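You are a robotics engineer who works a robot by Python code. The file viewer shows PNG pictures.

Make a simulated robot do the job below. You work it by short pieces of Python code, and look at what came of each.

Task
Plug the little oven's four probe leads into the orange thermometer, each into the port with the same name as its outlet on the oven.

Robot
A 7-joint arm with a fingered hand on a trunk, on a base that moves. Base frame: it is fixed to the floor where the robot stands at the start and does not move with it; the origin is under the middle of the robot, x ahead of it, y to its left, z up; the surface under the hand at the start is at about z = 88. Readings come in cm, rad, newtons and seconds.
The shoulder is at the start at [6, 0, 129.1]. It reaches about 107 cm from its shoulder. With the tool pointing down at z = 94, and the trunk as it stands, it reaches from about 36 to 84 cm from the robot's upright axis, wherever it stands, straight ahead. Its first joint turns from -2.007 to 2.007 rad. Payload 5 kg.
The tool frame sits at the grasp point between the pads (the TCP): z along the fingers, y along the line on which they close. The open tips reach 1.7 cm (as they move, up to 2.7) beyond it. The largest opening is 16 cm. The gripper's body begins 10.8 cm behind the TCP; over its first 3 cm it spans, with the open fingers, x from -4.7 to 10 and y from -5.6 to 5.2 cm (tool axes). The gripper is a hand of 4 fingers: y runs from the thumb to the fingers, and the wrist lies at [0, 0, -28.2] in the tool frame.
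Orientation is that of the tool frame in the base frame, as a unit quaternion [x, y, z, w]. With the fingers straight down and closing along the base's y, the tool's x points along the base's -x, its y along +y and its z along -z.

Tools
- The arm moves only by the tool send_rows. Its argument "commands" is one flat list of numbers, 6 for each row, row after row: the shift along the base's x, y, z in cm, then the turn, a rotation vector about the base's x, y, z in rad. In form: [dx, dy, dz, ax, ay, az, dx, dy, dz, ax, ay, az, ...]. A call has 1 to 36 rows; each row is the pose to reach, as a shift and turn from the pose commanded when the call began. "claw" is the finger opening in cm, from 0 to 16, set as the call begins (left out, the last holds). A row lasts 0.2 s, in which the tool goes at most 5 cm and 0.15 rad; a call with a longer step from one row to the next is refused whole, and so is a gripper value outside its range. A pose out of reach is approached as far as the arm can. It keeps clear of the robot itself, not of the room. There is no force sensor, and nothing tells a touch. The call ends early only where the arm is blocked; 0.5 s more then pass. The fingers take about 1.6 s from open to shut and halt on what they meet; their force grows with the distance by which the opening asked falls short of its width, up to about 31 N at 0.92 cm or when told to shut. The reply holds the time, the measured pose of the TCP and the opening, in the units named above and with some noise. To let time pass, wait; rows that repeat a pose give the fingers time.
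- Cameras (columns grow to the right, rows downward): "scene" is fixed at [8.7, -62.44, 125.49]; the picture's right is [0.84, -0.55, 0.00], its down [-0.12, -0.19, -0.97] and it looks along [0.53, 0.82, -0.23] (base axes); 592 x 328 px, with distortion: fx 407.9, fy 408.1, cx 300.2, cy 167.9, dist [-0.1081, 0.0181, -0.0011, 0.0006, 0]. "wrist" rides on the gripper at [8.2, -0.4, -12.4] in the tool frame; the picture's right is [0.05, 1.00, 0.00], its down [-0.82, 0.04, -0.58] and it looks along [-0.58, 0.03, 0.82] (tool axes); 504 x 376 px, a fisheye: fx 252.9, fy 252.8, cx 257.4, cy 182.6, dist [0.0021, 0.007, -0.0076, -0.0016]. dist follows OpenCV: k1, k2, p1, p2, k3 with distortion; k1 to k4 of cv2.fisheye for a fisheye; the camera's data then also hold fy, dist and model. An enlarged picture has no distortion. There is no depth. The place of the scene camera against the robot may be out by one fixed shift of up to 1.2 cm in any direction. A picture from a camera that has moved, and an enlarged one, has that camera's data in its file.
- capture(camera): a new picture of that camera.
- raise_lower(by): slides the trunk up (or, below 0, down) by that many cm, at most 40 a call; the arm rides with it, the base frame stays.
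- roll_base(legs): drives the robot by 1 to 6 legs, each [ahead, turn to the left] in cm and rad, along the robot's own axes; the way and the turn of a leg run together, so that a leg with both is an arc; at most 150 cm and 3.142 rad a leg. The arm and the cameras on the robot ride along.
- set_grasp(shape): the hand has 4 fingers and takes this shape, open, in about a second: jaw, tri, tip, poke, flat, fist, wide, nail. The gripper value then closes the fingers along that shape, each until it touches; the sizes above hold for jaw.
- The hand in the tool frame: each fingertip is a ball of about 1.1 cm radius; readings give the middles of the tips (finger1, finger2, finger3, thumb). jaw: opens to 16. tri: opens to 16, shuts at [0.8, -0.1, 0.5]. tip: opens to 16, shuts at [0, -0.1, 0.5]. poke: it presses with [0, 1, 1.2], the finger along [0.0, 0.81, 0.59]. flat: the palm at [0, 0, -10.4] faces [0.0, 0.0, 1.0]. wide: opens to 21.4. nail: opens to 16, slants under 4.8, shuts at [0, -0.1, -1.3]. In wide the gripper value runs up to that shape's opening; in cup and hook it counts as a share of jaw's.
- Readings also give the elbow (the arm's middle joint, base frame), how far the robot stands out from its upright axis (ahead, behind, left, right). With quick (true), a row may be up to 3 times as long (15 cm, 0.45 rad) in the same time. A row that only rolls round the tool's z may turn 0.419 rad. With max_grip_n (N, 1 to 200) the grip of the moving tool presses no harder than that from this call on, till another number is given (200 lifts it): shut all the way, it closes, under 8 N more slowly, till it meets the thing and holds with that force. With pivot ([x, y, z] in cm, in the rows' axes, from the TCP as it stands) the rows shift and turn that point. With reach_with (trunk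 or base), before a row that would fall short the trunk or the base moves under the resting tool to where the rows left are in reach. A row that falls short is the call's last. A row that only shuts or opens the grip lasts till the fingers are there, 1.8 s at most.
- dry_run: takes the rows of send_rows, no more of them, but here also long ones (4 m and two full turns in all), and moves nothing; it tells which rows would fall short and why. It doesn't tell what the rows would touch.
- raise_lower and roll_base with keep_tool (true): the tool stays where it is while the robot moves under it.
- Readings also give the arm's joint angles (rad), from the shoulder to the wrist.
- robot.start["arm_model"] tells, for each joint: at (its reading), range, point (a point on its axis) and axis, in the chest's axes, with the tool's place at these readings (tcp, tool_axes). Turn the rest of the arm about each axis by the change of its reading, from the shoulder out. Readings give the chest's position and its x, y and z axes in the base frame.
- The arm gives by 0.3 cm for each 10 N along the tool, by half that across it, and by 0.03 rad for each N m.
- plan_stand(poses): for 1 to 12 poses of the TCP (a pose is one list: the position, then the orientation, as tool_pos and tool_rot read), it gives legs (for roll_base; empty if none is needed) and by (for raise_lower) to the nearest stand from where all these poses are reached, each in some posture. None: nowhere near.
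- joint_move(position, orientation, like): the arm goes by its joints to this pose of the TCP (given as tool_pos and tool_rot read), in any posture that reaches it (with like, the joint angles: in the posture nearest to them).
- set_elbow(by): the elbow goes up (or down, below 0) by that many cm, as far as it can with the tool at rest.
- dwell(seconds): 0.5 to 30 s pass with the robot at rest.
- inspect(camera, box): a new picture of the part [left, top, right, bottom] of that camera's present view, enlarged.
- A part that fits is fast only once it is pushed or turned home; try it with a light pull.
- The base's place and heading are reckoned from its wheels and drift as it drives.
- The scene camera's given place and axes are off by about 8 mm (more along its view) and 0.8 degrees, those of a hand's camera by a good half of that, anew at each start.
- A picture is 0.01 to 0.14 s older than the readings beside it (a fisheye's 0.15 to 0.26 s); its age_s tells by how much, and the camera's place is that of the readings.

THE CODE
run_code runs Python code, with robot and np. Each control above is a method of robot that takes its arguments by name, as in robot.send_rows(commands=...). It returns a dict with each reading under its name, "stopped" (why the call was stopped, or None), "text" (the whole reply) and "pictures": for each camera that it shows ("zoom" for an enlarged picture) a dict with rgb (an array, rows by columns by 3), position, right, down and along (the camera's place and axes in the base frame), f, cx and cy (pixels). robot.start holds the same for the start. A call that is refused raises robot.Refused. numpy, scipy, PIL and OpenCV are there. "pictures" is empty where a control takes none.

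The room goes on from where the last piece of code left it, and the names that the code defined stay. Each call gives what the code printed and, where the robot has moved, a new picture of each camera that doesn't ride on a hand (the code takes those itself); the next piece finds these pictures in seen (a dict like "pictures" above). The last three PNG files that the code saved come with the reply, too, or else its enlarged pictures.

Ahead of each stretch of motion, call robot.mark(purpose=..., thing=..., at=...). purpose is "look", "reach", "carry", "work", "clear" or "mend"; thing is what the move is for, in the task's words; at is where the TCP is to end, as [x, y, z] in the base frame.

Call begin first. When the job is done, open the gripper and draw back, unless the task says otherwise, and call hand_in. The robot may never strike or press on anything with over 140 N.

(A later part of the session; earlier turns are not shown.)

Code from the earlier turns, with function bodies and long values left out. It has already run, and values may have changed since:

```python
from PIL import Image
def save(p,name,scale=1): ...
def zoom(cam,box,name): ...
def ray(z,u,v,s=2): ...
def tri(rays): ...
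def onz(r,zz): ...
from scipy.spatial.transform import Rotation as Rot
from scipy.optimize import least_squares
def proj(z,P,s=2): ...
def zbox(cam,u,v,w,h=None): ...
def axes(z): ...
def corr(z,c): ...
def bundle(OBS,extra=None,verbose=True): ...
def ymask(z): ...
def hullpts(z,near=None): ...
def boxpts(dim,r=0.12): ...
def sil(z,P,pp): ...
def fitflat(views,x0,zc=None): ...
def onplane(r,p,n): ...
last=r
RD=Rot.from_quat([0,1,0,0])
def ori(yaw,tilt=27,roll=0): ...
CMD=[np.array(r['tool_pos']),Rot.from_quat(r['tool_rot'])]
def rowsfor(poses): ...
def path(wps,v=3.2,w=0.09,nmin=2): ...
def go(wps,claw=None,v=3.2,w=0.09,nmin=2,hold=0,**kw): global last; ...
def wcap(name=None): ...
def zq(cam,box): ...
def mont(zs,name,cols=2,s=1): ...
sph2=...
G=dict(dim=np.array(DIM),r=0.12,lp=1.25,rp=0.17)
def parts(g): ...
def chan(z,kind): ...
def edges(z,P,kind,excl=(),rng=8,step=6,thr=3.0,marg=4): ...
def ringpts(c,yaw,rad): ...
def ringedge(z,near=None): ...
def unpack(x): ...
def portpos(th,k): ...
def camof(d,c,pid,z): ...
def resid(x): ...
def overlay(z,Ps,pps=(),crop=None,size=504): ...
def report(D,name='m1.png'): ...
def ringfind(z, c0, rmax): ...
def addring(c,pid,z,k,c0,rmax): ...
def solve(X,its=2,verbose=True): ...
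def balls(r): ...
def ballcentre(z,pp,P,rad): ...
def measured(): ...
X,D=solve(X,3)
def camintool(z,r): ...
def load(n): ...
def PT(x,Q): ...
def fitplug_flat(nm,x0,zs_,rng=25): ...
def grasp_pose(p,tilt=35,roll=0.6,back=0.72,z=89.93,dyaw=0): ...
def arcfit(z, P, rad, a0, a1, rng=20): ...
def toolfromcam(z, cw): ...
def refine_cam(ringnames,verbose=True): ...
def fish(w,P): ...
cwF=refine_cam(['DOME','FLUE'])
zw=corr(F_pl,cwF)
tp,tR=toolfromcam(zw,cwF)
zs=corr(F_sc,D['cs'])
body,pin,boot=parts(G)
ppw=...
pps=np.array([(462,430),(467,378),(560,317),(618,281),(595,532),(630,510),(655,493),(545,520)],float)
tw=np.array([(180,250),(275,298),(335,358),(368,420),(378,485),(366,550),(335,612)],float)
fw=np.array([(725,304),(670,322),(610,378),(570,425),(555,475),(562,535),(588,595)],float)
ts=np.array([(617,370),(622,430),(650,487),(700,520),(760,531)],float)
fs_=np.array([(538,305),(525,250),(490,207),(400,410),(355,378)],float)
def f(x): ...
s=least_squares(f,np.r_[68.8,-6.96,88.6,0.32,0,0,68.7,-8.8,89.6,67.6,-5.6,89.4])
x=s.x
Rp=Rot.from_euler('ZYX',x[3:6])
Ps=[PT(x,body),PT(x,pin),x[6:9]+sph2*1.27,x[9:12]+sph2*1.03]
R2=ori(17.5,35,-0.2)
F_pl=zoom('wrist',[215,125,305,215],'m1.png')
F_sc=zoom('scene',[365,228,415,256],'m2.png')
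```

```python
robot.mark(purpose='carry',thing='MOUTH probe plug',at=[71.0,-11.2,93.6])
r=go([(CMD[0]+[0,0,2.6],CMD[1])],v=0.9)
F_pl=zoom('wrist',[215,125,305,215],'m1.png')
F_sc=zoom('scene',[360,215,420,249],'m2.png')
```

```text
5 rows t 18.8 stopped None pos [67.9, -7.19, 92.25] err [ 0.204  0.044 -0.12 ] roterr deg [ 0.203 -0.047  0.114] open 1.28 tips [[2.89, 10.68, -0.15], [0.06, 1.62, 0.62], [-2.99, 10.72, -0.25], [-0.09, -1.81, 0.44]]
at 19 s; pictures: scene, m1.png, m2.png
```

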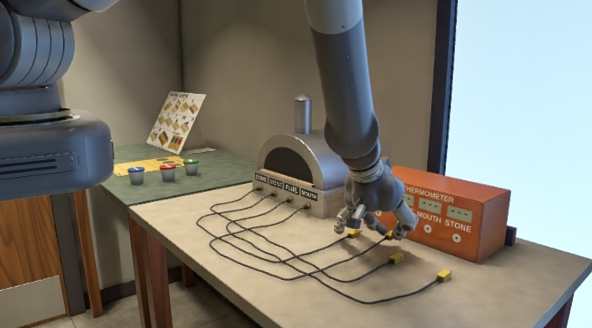

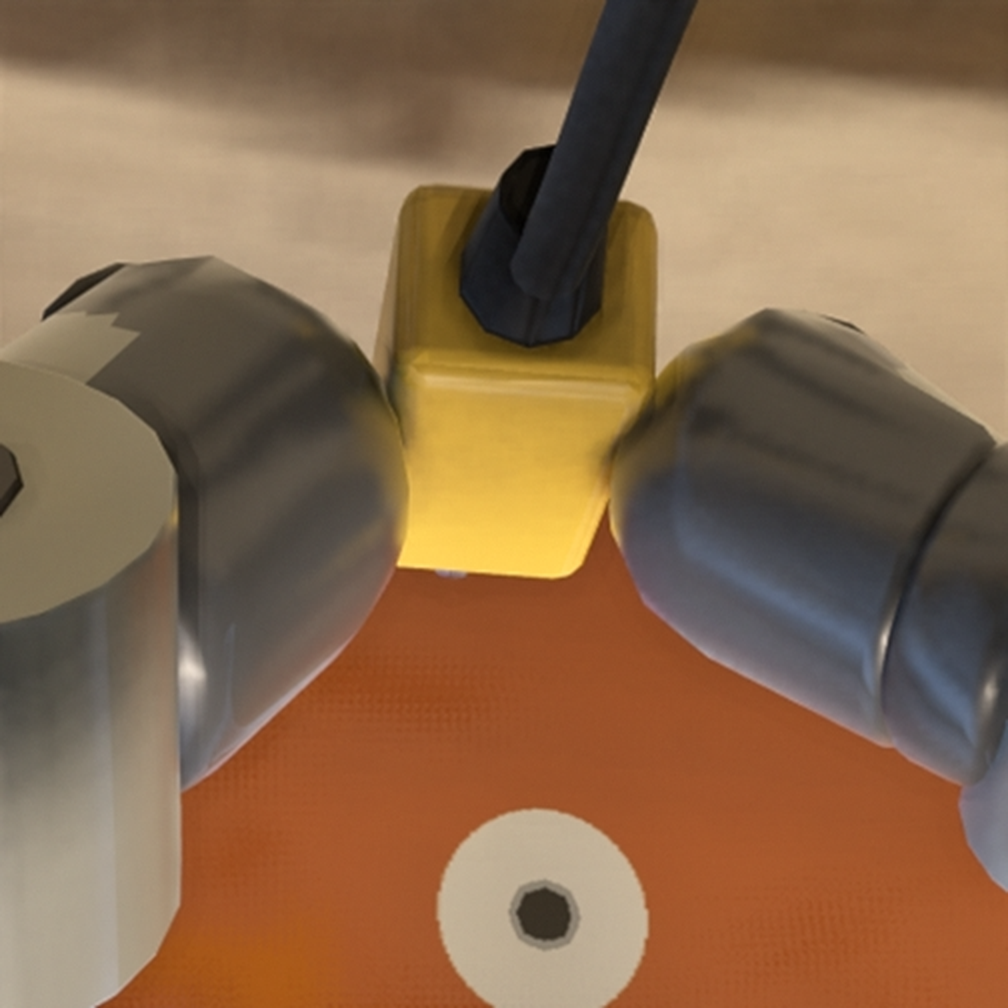

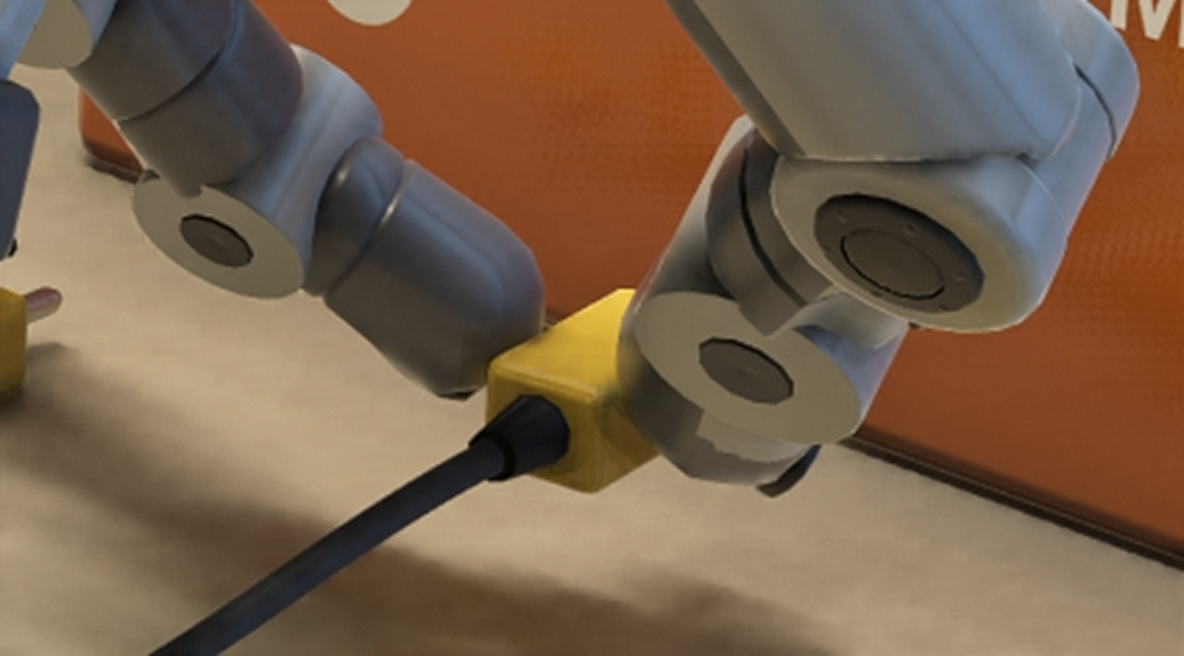

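```python
G['dim']=np.array([2.95,1.47,1.25]); G['lp']=1.39; G['rp']=0.17
def fingers_excl(tp,tR,tips):
    f=np.array(tips[1]); t=np.array(tips[3])
    return [tp+tR.apply(np.r_[f+sph2*1.12,f+[0,2.2,-1.8]+sph2*1.3]),tp+tR.apply(np.r_[t+sph2*1.36,t+[0,-1.6,-2.2]+sph2*1.5])]
def inhand(zraw,cwc,x0,zs=None,prior=(.3,.3,.3,.1,.06,.1),rngs=(30,12,6),pinpts=None):
    zw=corr(zraw,cwc); tp,tR=toolfromcam(zw,cwc); body,pin,boot=parts(G); ex=fingers_excl(tp,tR,last['fingertips']); x=np.array(x0,float)
    cab=np.r_[boot,boot+[-4,0,-1.0],boot+[-4,0.8,-1.0],boot+[-4,-0.8,-1.0]]
    for rg in rngs:
        E=edges(zw,PT(x,body),'y',ex+[PT(x,cab)],rng=rg,thr=1.5,marg=6,step=5)
        Es=None if zs is None else edges(zs,PT(x,body),'y',ex[1:]+[PT(x,cab)],rng=max(6,rg//2),thr=1.5,marg=10)
        def f(y):
            r=[sil(zw,PT(y,body),E)/np.sqrt(len(E)/30),(y-x0)/np.array(prior)]
            if Es is not None and len(Es): r.append(sil(dict(zs,position=zs['position']),PT(y,body),Es)/np.sqrt(len(Es)/30)/6)
            if pinpts is not None: r.append(sil(zw,PT(y,pin),np.array(pinpts,float)))
            return np.concatenate(r)
        s=least_squares(f,x,loss='soft_l1',f_scale=1.0); x=s.x
    Rp=Rot.from_euler('ZYX',x[3:6]); tip=PT(x,np.array([[G['dim'][0]/2+G['lp'],0,0]]))[0]
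    print('plug',x[:3],'yaw,pitch,roll',np.degrees(x[3:]),'res',np.abs(sil(zw,PT(x,body),E)).mean().round(2),len(E),'tip',tip)
    print('tool by vision',tp,'vs cmd',tp-CMD[0],np.degrees((tR*CMD[1].inv()).as_rotvec()))
    rel=(tR.inv().apply(x[:3]-tp),tR.inv()*Rp); print('in tool',rel[0],np.degrees(rel[1].as_euler('ZYX')),'tip in tool',tR.inv().apply(tip-tp))
    ims=[overlay(zw,[PT(x,body),PT(x,pin)],[E])]
    if zs is not None: ims.append(overlay(zs,[PT(x,body),PT(x,pin)],[Es]))
    return dict(x=x,tip=tip,R=Rp,tp=tp,tR=tR,rel=rel,ims=ims,zw=zw)
cwc=refine_cam(['DOME'])
H=inhand(F_pl,cwc,np.array([68.7,-7.0,91.0,0.28,0,0.05]),corr(F_sc,D['cs']),pinpts=[(450,578)])
Image.fromarray(H['ims'][0]).save('m1.png');Image.fromarray(H['ims'][1]).save('m2.png')
w=wcap('w.png')
```

```text
cam dp [-0.058 -0.408 -0.011  0.001 -0.    -0.   ] cost 7.18
plug [68.854 -6.86  90.94 ] yaw,pitch,roll [16.72  -1.803  2.432] res 1.59 41 tip [71.596 -6.036 91.03 ]
tool by vision [67.797 -7.19  92.362] vs cmd [ 0.101  0.044 -0.008] [ 0.306 -0.068  0.241]
in tool [-0.086 -0.009  1.8  ] [-178.781  -33.348 -178.342] tip in tool [-2.479 -0.06   3.375]
at 19 s; pictures: m1.png, m2.png, w.png
```

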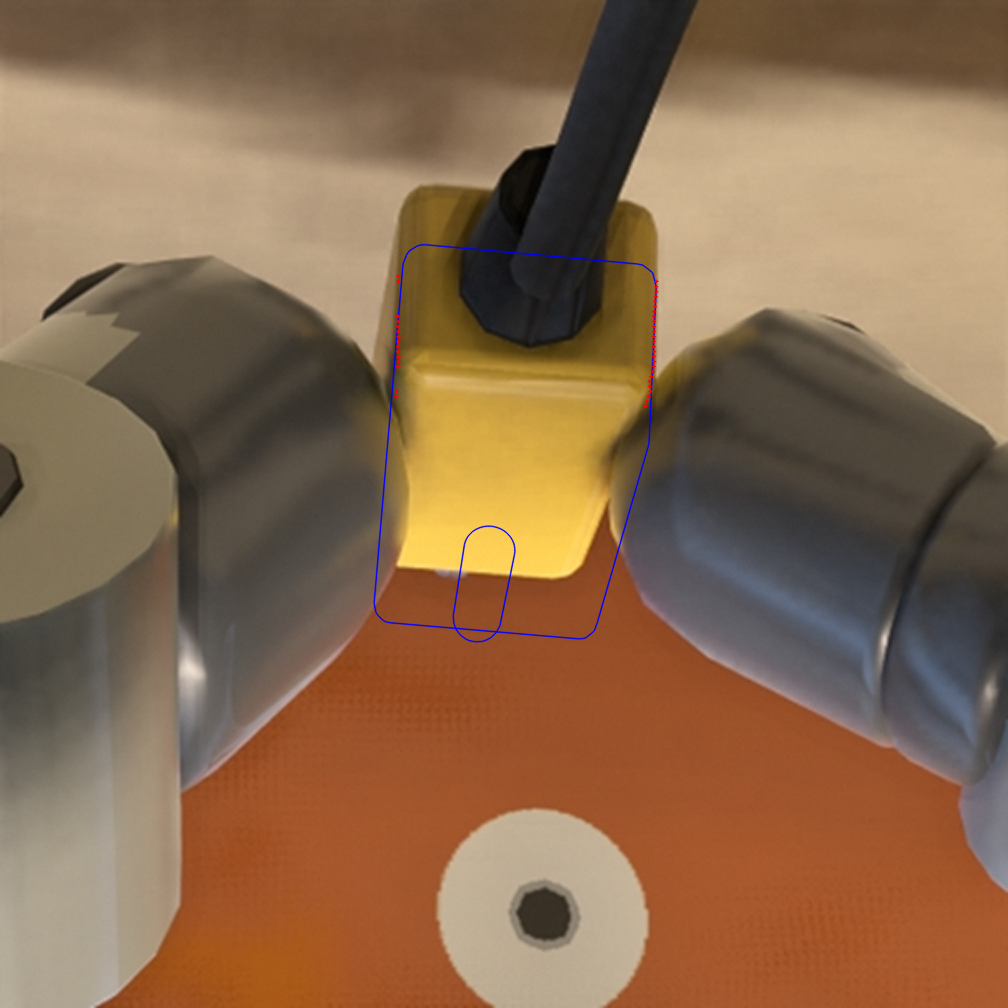

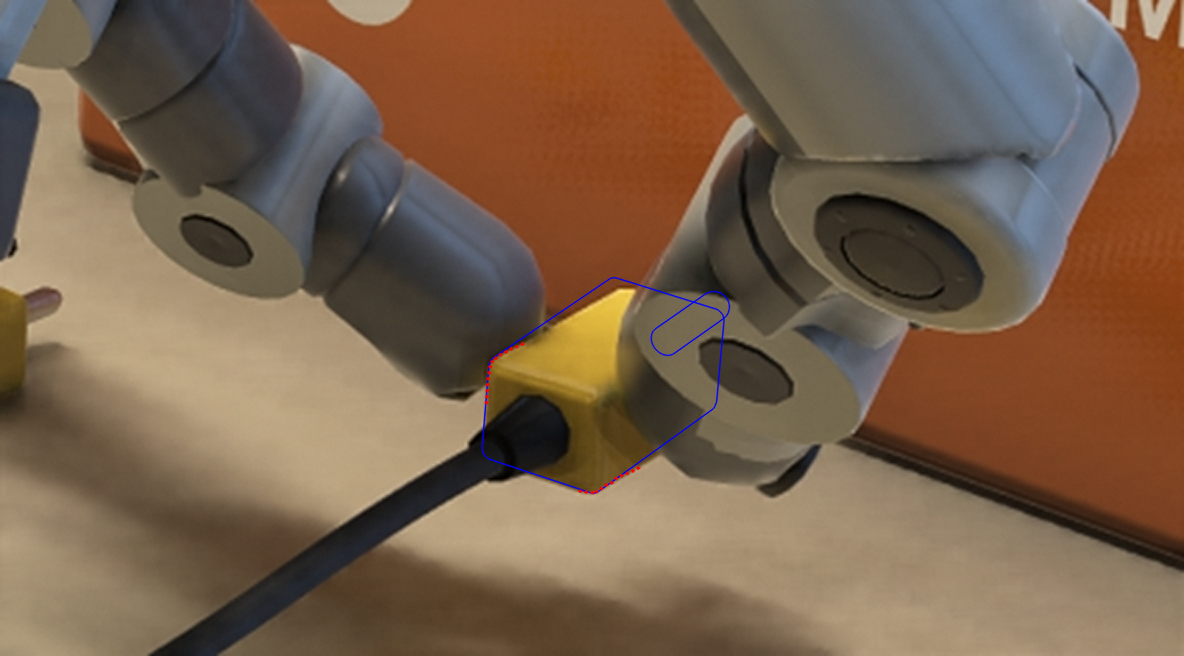

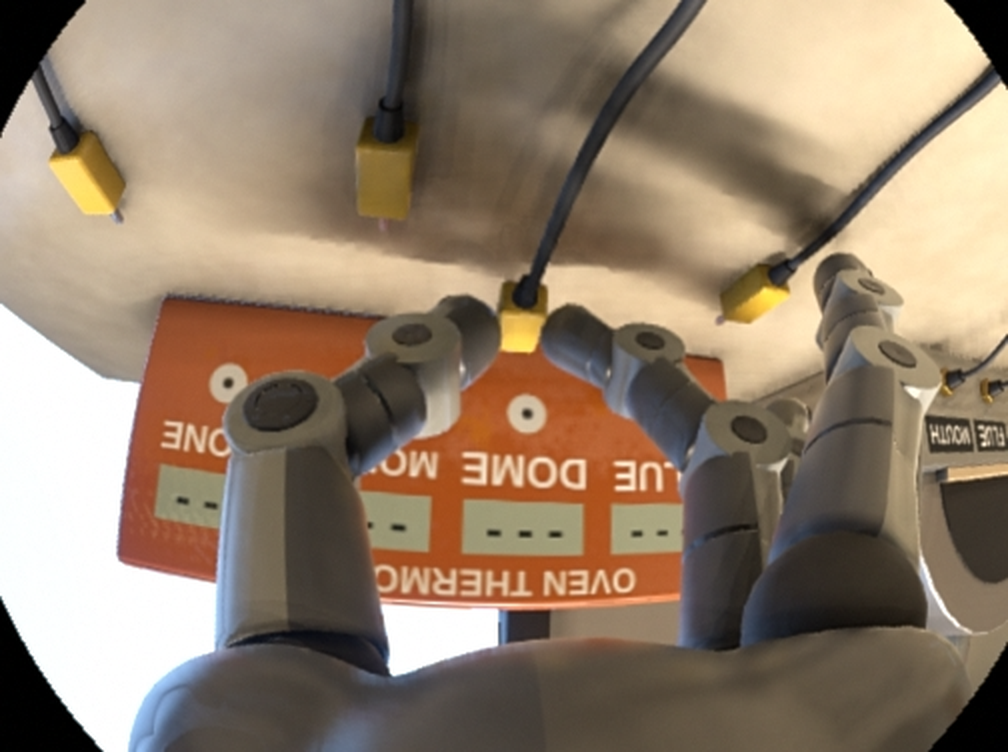

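```python
print(toolfromcam(corr(F_pl,D['cw']),D['cw'])[0],last['tool_pos'],CMD[0],F_pl['age_s'])
cwc=refine_cam(['DOME','STONE'])
def initfit(zraw,cwc,x0,pp):
    zw=corr(zraw,cwc); body,pin,boot=parts(G)
    return least_squares(lambda y:np.r_[sil(zw,PT(y,body),np.array(pp,float)),(y-x0)/np.array([.3,.3,.3,.05,.03,.05])],x0).x
x0=initfit(F_pl,cwc,np.array([68.7,-7.0,91.0,0.28,0,0.05]),[(420,186),(480,188),(630,203),(657,230),(655,370),(600,525),(560,578),(410,568),(400,210),(380,340)])
H=inhand(F_pl,cwc,x0,corr(F_sc,D['cs']),pinpts=[(450,578)],rngs=(10,6))
Image.fromarray(H['ims'][0]).save('m1.png');Image.fromarray(H['ims'][1]).save('m2.png')
```

```text
[67.797 -7.19  92.362] [67.9, -7.19, 92.25] [67.696 -7.234 92.37 ] 0.194
cam dp [-0.063 -0.403  0.044  0.001 -0.    -0.   ] cost 12.65
plug [68.744 -6.97  90.622] yaw,pitch,roll [13.861 -0.081  0.97 ] res 1.02 107 tip [71.526 -6.284 90.626]
tool by vision [67.797 -7.19  92.362] vs cmd [ 0.101  0.044 -0.008] [ 0.306 -0.068  0.241]
in tool [ 0.21  -0.081  1.98 ] [-175.263  -34.979  178.173] tip in tool [-2.13  -0.275  3.622]
at 19 s; pictures: m1.png, m2.png
```

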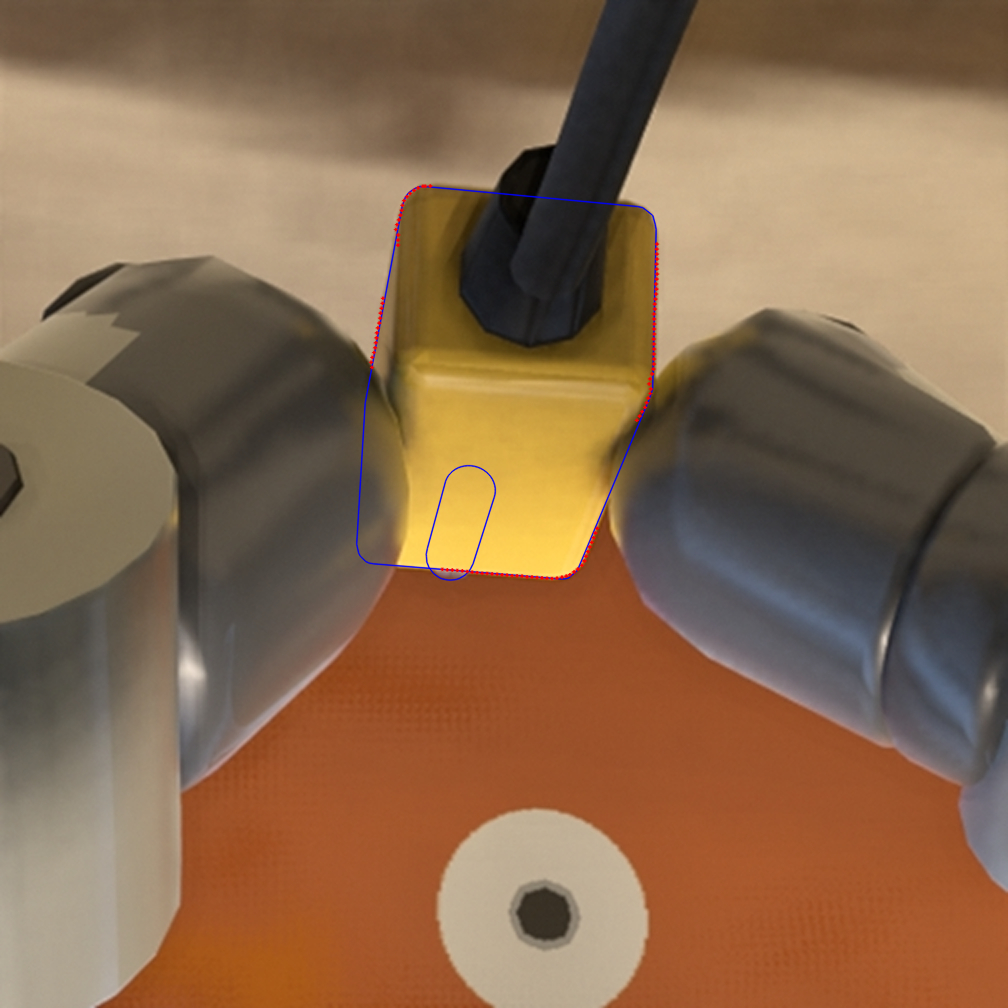

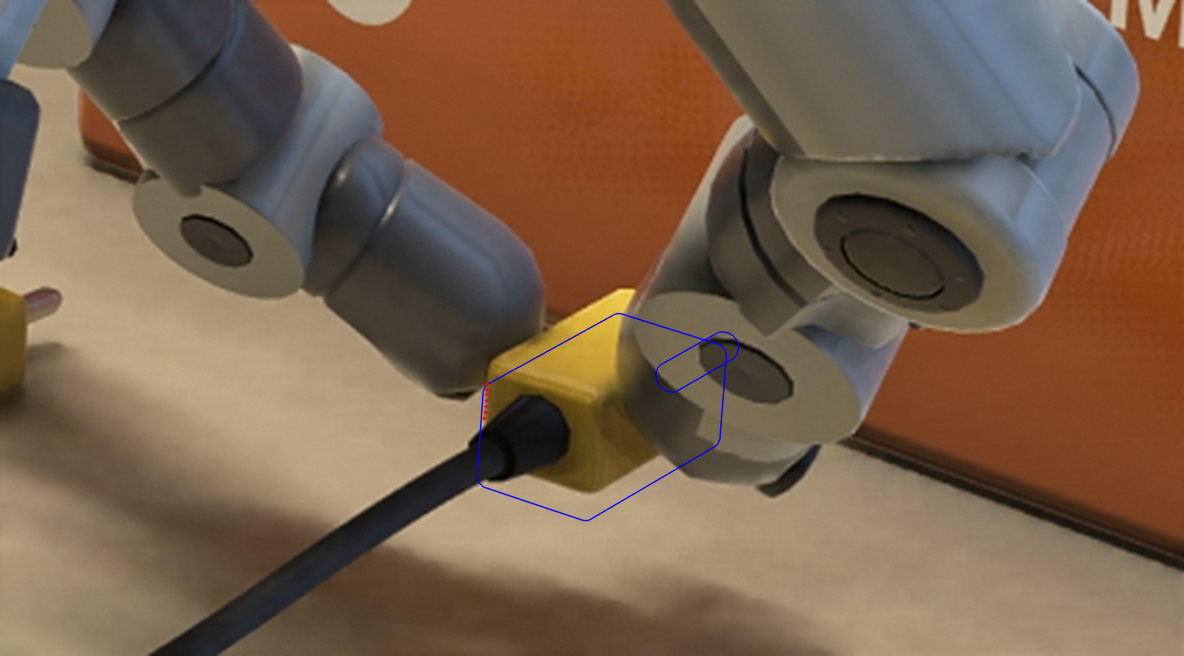

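```python
_tfc=toolfromcam
def toolfromcam(z,cw=None): return _tfc(z,D['cw'])
H=inhand(F_pl,cwc,H['x'],None,pinpts=[(450,578)],rngs=(10,6))
def facen(): return np.array([np.cos(D['th'][3]),np.sin(D['th'][3]),0])
def pose_for(H,k,gap,yawoff=0,pitch=0,roll=0,dz=0,dy=0):
    # tool pose that puts the pin's tip `gap` before port k
    Rp=Rot.from_euler('ZYX',[np.degrees(D['th'][3])+yawoff,pitch,roll],degrees=True)
    tR=Rp*H['rel'][1].inv(); tipt=H['rel'][0]+H['rel'][1].apply([G['dim'][0]/2+G['lp'],0,0])
    n=facen(); tgt=portpos(D['th'],k)-Rp.apply([gap,0,0])+[0,0,dz]+dy*np.array([-n[1],n[0],0])
    return tgt-tR.apply(tipt),tR
def clear3(p,R,k):
    f=p+R.apply(last['fingertips'][2]); return (portpos(D['th'],k)-f)@facen()-1.1
for yo in (0,1.5,3):
    p,R=pose_for(H,'MOUTH',-1.39,yo,roll=np.degrees(H['x'][5])); print(yo,p,np.degrees((R*RD.inv()).as_euler('ZXY')),'finger3 clearance when home',clear3(p,R,'MOUTH'))
```

```text
plug [68.658 -6.999 90.667] yaw,pitch,roll [13.891  0.323  0.741] res 0.75 84 tip [71.439 -6.312 90.651]
tool by vision [67.731 -7.294 91.959] vs cmd [ 0.035 -0.06  -0.411] [ 0.284 -0.032  0.242]
in tool [-0.052 -0.003  1.616] [-175.277  -35.344  177.965] tip in tool [-2.381 -0.195  3.273]
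0 [ 73.42  -11.211  93.42 ] [ 10.304   0.04  -35.439] finger3 clearance when home -0.21358766132691875
1.5 [ 73.43  -11.275  93.42 ] [ 11.804   0.04  -35.439] finger3 clearance when home 0.06841298318945421
3 [ 73.441 -11.338  93.42 ] [ 13.304   0.04  -35.439] finger3 clearance when home 0.34961285581069124
at 19 s; pictures: none, as the robot has not moved
```

```python
p,R=pose_for(H,'MOUTH',0.7,0.5,roll=np.degrees(H['x'][5])); print(p)
off=np.array([0.1,0.03,0.0])
robot.mark(purpose='carry',thing='MOUTH probe plug',at=[float(v) for v in p])
r=go([([69.3,-4.0,97.5],ori(14,35,0)),([70.4,-9.5,96.0],R),(p-off,R)],v=1.7,hold=1)
F_pl=zoom('wrist',[215,125,305,215],'m1.png')
F_sc=zoom('scene',[345,205,445,275],'m2.png')
w=wcap('w.png')
```

```text
[ 71.349 -11.485  93.42 ]
14 rows t 21.8 stopped None pos [71.6, -11.46, 93.35] err [ 0.351  0.055 -0.07 ] roterr deg [-0.036 -0.128  0.156] open 1.28 tips [[2.96, 11.04, -0.42], [0.06, 1.62, 0.62], [-3.01, 11.02, -0.38], [-0.09, -1.81, 0.44]]
at 22 s; pictures: scene, m1.png, m2.png, w.png
```

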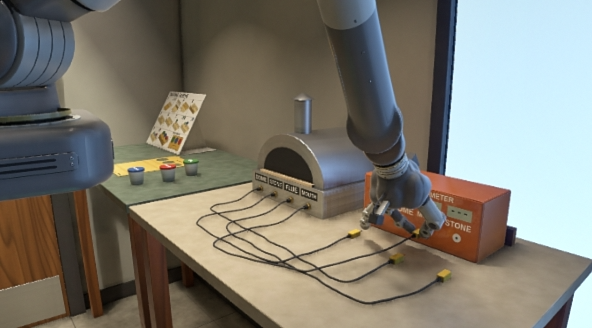

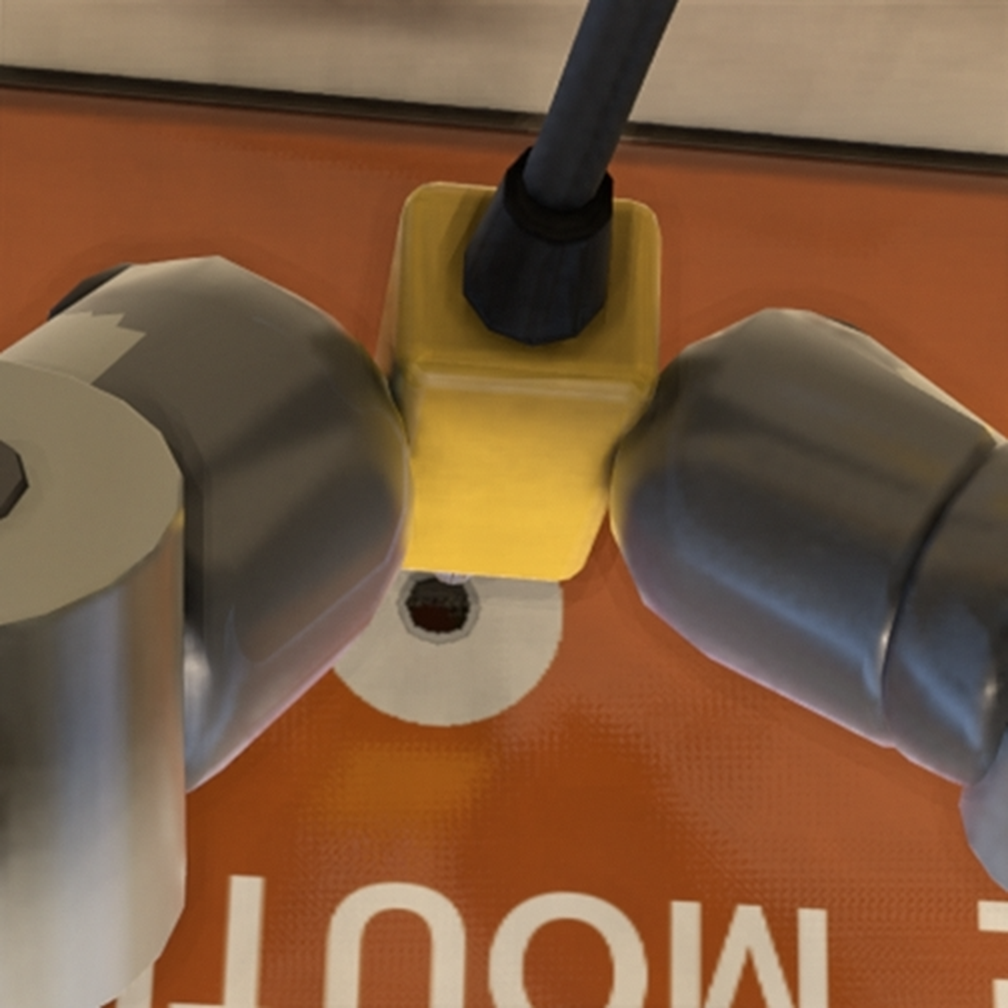

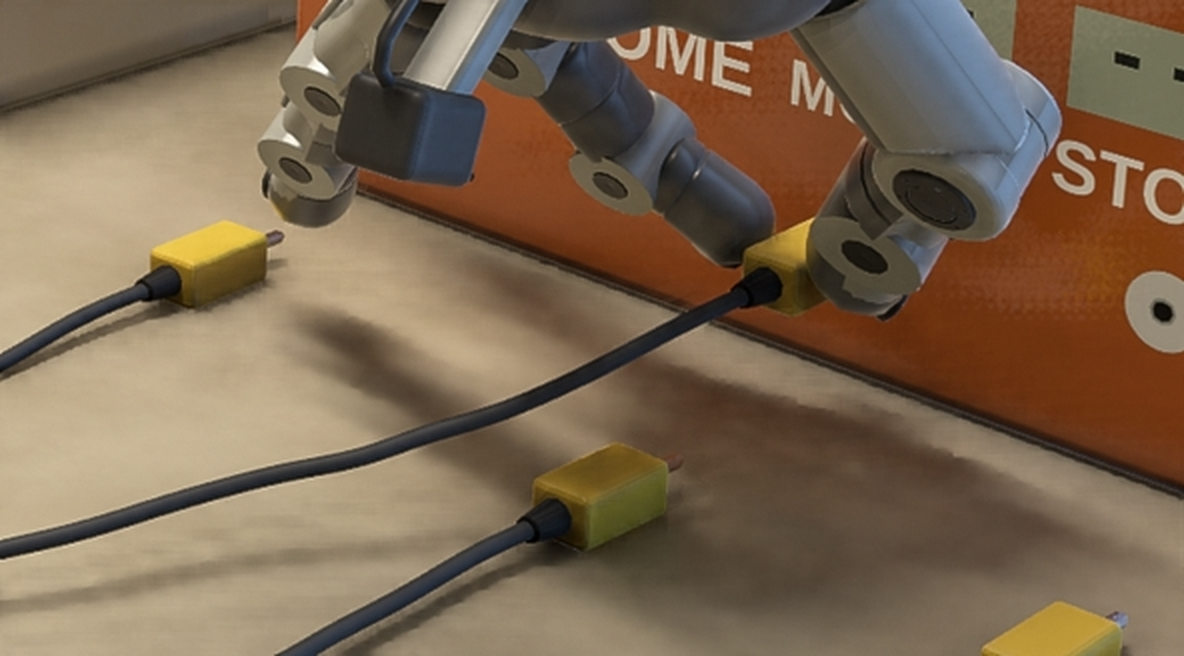

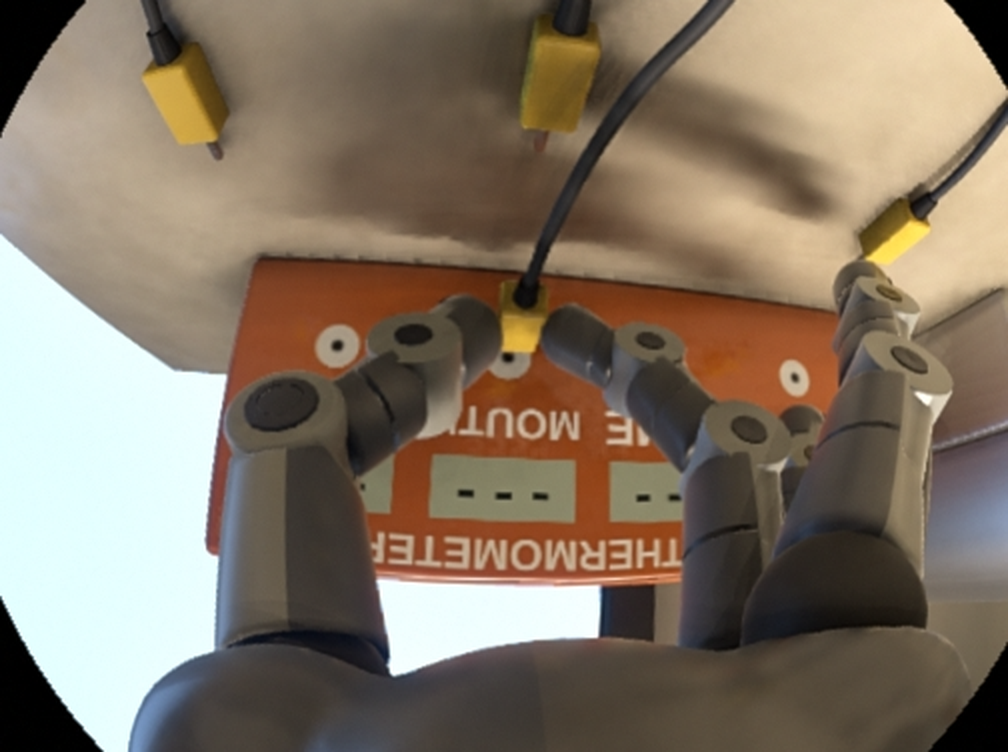

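```python
def refine_cam2(ringnames,zraw=None,k=None,part=None):
    wc=corr(wcap(),D['cw']); obs=[]
    for kk in ringnames:
        uv=fish(wc,portpos(D['th'],kk))
        z=zq('wrist',zbox('w',uv[0],uv[1],50)); zc=corr(z,D['cw']); c0=proj(zc,portpos(D['th'],kk))[0]
        rr=np.ptp(proj(zc,ringpts(portpos(D['th'],kk),D['th'][3],D['th'][5])),axis=0).max()/2
        pp,cc,ab,e=ringfind(z,c0,rr*1.2); obs.append((z,kk,pp))
    def f(x): return np.concatenate([sil(corr(z,D['cw']+x),ringpts(portpos(D['th'],k),D['th'][3],D['th'][5]),pp)/np.sqrt(len(pp)/8) for z,k,pp in obs]+[x/np.array([.12]*3+[.002]*3)])
    x=least_squares(f,np.zeros(6),loss='soft_l1').x if obs else np.zeros(6)
    if zraw is not None:
        for rg in (16,7):
            zc=corr(zraw,D['cw']+x); tp,tR=toolfromcam(zc); body=parts(G)[0]
            ex=fingers_excl(tp,tR,last['fingertips'])+([tp+tR.apply(part['rel'][0]+part['rel'][1].apply(body*1.08))] if part else [])
            pp=edges(zc,ringpts(portpos(D['th'],k),D['th'][3],D['th'][5]),'w',ex,rng=rg,marg=8,step=4,thr=2)
            obs=[o for o in obs if o[0] is not zraw]+[(zraw,k,pp)]
            x=least_squares(f,x,loss='soft_l1').x
    print('cam dp',x,[(kk,len(pp),np.abs(sil(corr(z,D['cw']+x),ringpts(portpos(D['th'],kk),D['th'][3],D['th'][5]),pp)).mean().round(2)) for z,kk,pp in obs])
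    return D['cw']+x
def x_from_rel(H,zraw,cwc):
    tp,tR=toolfromcam(corr(zraw,cwc)); return np.r_[tp+tR.apply(H['rel'][0]),(tR*H['rel'][1]).as_euler('ZYX')]
def portoff(H,k):
    n=facen(); t=np.array([-n[1],n[0],0]); d=H['tip']-portpos(D['th'],k); o=np.array([d@n,d@t,d[2]])
    print('tip from port: along',o[0].round(3),'left',o[1].round(3),'up',o[2].round(3),' yaw off',round(np.degrees(H['x'][3]-D['th'][3]),2),'pitch',round(np.degrees(H['x'][4]),2)); return o
cwc=refine_cam2(['STONE','FLUE'],F_pl,'MOUTH',H)
H2=inhand(F_pl,cwc,x_from_rel(H,F_pl,cwc),None,pinpts=[(453,583)],rngs=(10,6))
o=portoff(H2,'MOUTH')
body,pin,boot=parts(G); P=portpos(D['th'],'MOUTH')
Image.fromarray(overlay(H2['zw'],[PT(H2['x'],body),PT(H2['x'],pin),ringpts(P,D['th'][3],D['th'][5]),ringpts(P,D['th'][3],0.2)],crop=1.1,size=1000)).save('m1.png')
Image.fromarray(overlay(corr(F_sc,D['cs']),[PT(H2['x'],body),PT(H2['x'],pin)],crop=2.5,size=800)).save('m2.png')
```

```text
cam dp [-0.062 -0.021 -0.044 -0.001  0.002  0.001] [('STONE', 65, np.float64(0.54)), ('FLUE', 68, np.float64(0.47)), ('MOUTH', 79, np.float64(0.39))]
plug [ 72.51  -11.258  91.978] yaw,pitch,roll [ 6.654 -0.962  0.328] res 0.73 55 tip [ 75.355 -10.926  92.026]
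tool by vision [ 71.476 -11.48   93.291] vs cmd [ 0.227  0.035 -0.129] [-0.063 -0.158  0.208]
in tool [-0.096  0.022  1.683] [-174.709  -34.507  177.304] tip in tool [-2.447 -0.196  3.306]
tip from port: along -0.498 left 0.002 up -0.107  yaw off 0.2 pitch -0.96
at 22 s; pictures: m1.png, m2.png
```

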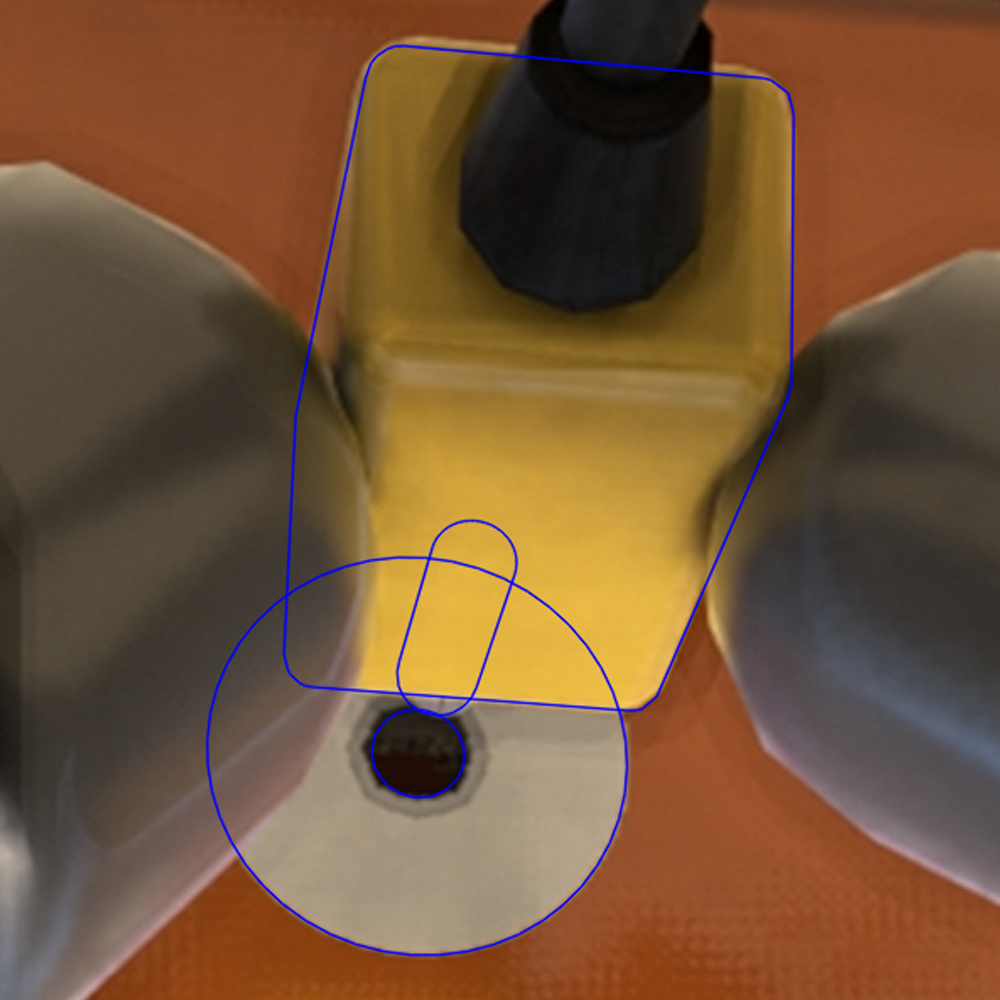

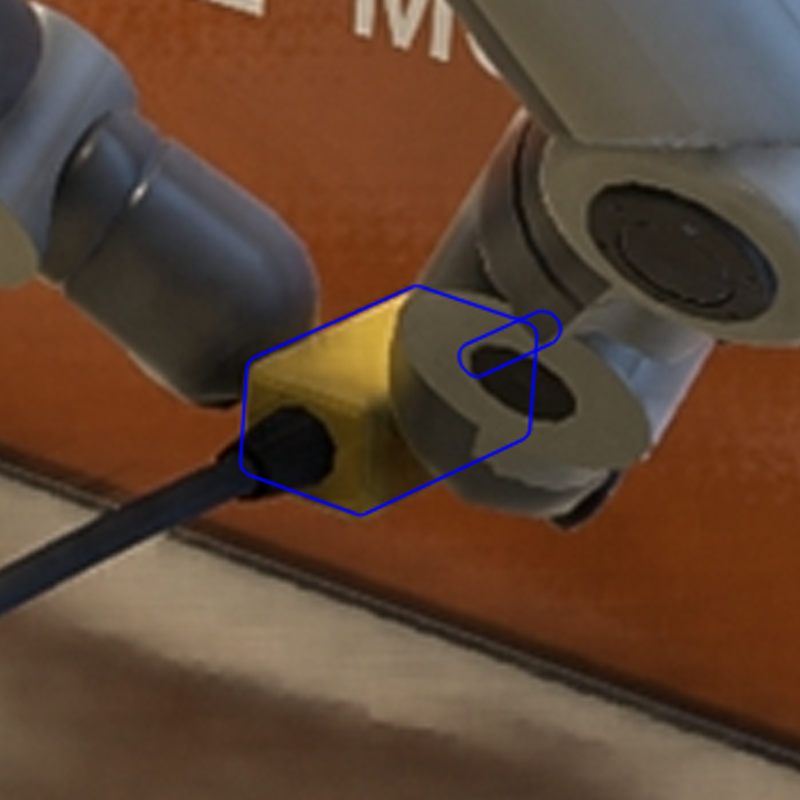

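```python
n=facen(); t=np.array([-n[1],n[0],0])
p1=CMD[0]+0.2*n+[0,0,0.09]; p2=p1+1.75*n
robot.mark(purpose='work',thing='MOUTH probe plug',at=[float(v) for v in p2])
r=go([(p1,CMD[1]),(p2,CMD[1])],v=0.38,hold=1)
F_pl=zoom('wrist',[215,125,305,215],'m1.png')
F_sc=zoom('scene',[395,212,455,246],'m2.png')
w=wcap('w.png')
```

```text
9 rows t 23.7 stopped None pos [73.31, -11.27, 93.47] err [ 0.124  0.026 -0.04 ] roterr deg [-0.036 -0.128  0.156] open 1.02 tips [[2.96, 11.04, -0.42], [0.05, 1.24, 0.53], [-3.05, 11.08, -0.42], [0.02, -1.66, 0.25]]
at 24 s; pictures: scene, m1.png, m2.png, w.png
```

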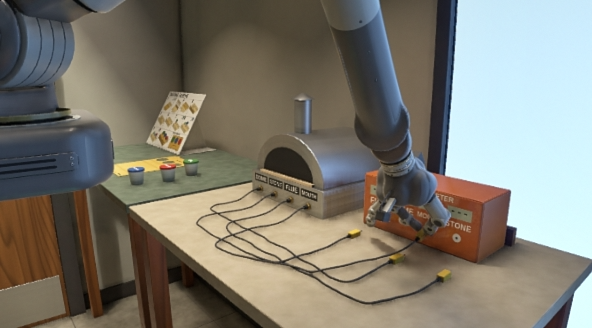

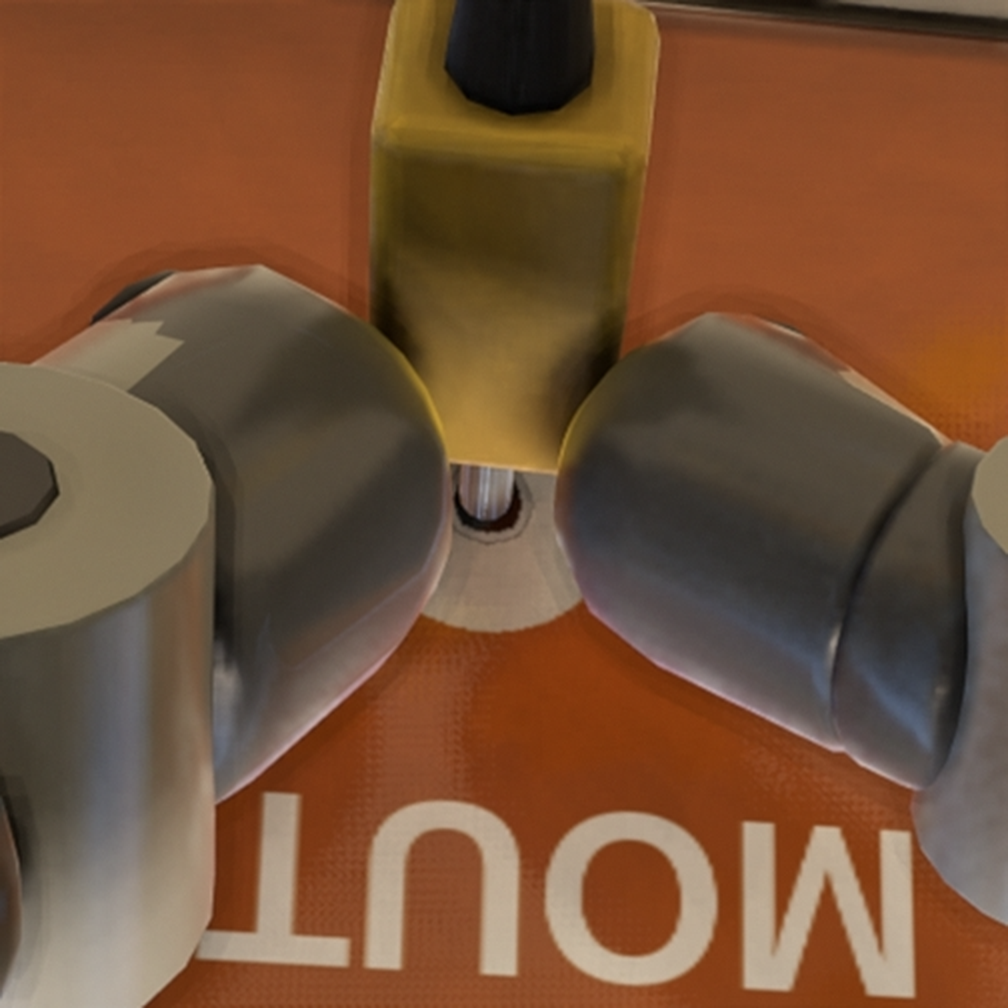

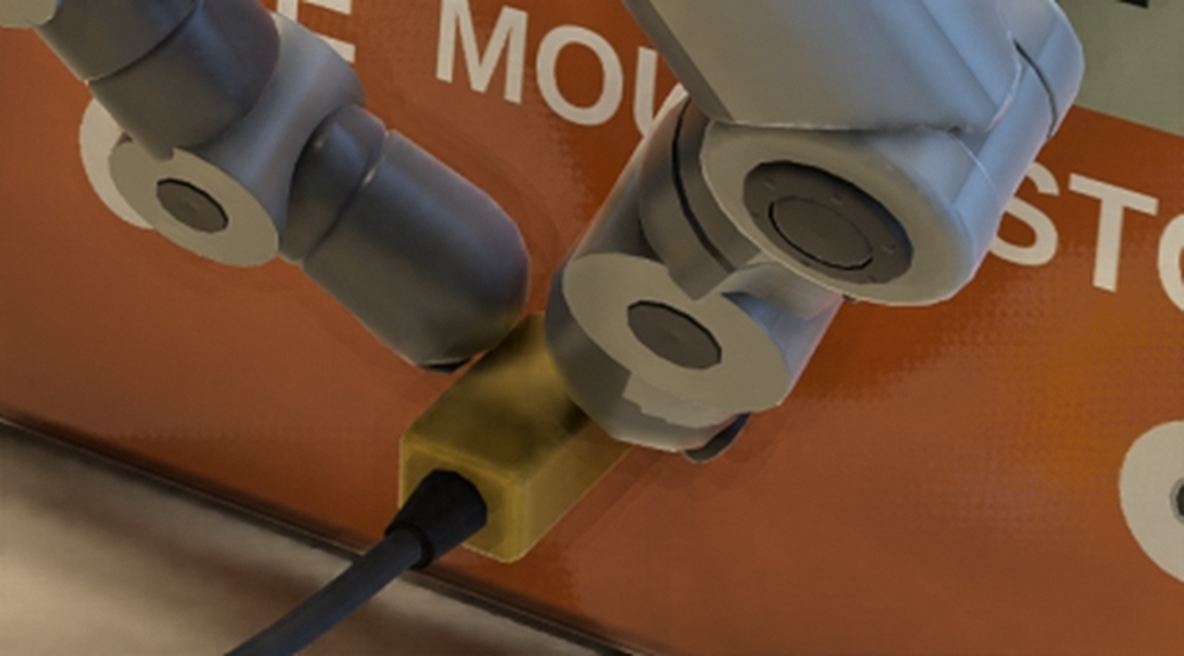

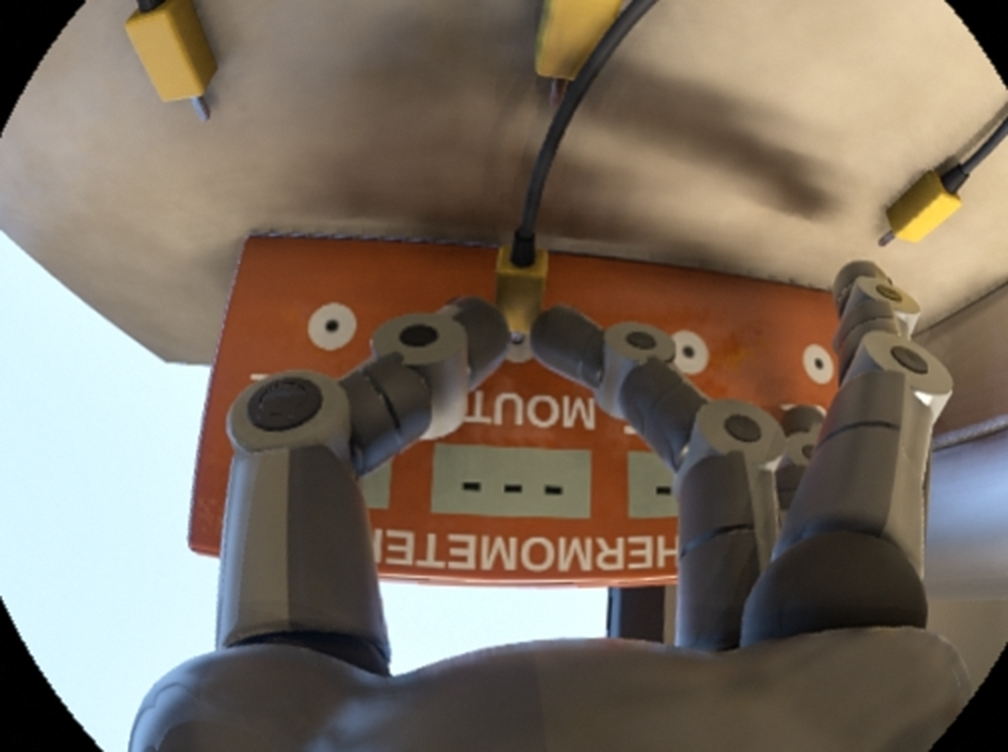

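```python
Fw=zq('wrist',[210,100,310,200]); save(Fw,'m3.png',2)
cwc=refine_cam2(['STONE','FLUE','DOME'])
zw=corr(F_pl,cwc); zs=corr(F_sc,D['cs']); body,pin,boot=parts(G)
ppw=np.array([(392,5),(374,120),(369,250),(370,320),(660,45),(645,180),(620,350),(455,464),(550,471)],float)
ppin=np.array([(459,490),(516,490)],float)
pps=np.array([(400,440),(398,500),(460,372),(535,312),(512,563),(470,550),(570,505),(628,452)],float)
def f(x): return np.r_[sil(zw,PT(x,body),ppw),sil(zw,PT(x,pin),ppin),sil(zs,PT(x,body),pps)/1.5]
s=least_squares(f,np.r_[73.3,-11.2,91.5,0.11,-0.25,0]); x=s.x; print(x,np.degrees(x[3:]),np.round(s.fun,0))
tip=PT(x,np.array([[G['dim'][0]/2+G['lp'],0,0]]))[0]; Hh=dict(x=x,tip=tip); portoff(Hh,'MOUTH')
Ps=[PT(x,body),PT(x,pin),ringpts(portpos(D['th'],'MOUTH'),D['th'][3],0.21)]
Image.fromarray(overlay(corr(Fw,cwc),Ps,crop=1.2,size=900)).save('m1.png');Image.fromarray(overlay(zs,Ps)).save('m2.png')
print('tool by vision',toolfromcam(zw)[0],CMD[0])
zs2=corr(zq('scene',zbox('s',354,234,50,28)),D['cs'])
xs,e=fitflat([(zs2,hullpts(zs2,[592,328]))],[66,2,0.1,88.6],88.605); print('STONE',xs,e)
```

```text
cam dp [-0.092 -0.121  0.009 -0.     0.001 -0.   ] [('STONE', 58, np.float64(0.57)), ('FLUE', 66, np.float64(0.48)), ('DOME', 55, np.float64(2.64))]
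[ 73.278 -11.406  91.51    0.201  -0.258   0.085] [ 11.537 -14.774   4.859] [ 1.  0.  3.  1.  3.  2. -0.  2. -1.  2.  3. -1. -1.  0. -3.  0.  1. -0.  3.]
tip from port: along 0.144 left 0.004 up 0.107  yaw off 5.08 pitch -14.77
tool by vision [ 73.209 -11.402  93.41 ] [ 73.186 -11.296  93.51 ]
STONE [66.573  2.21   0.144 88.6  ] 1.4078463060661228
at 24 s; pictures: m3.png, m1.png, m2.png
```

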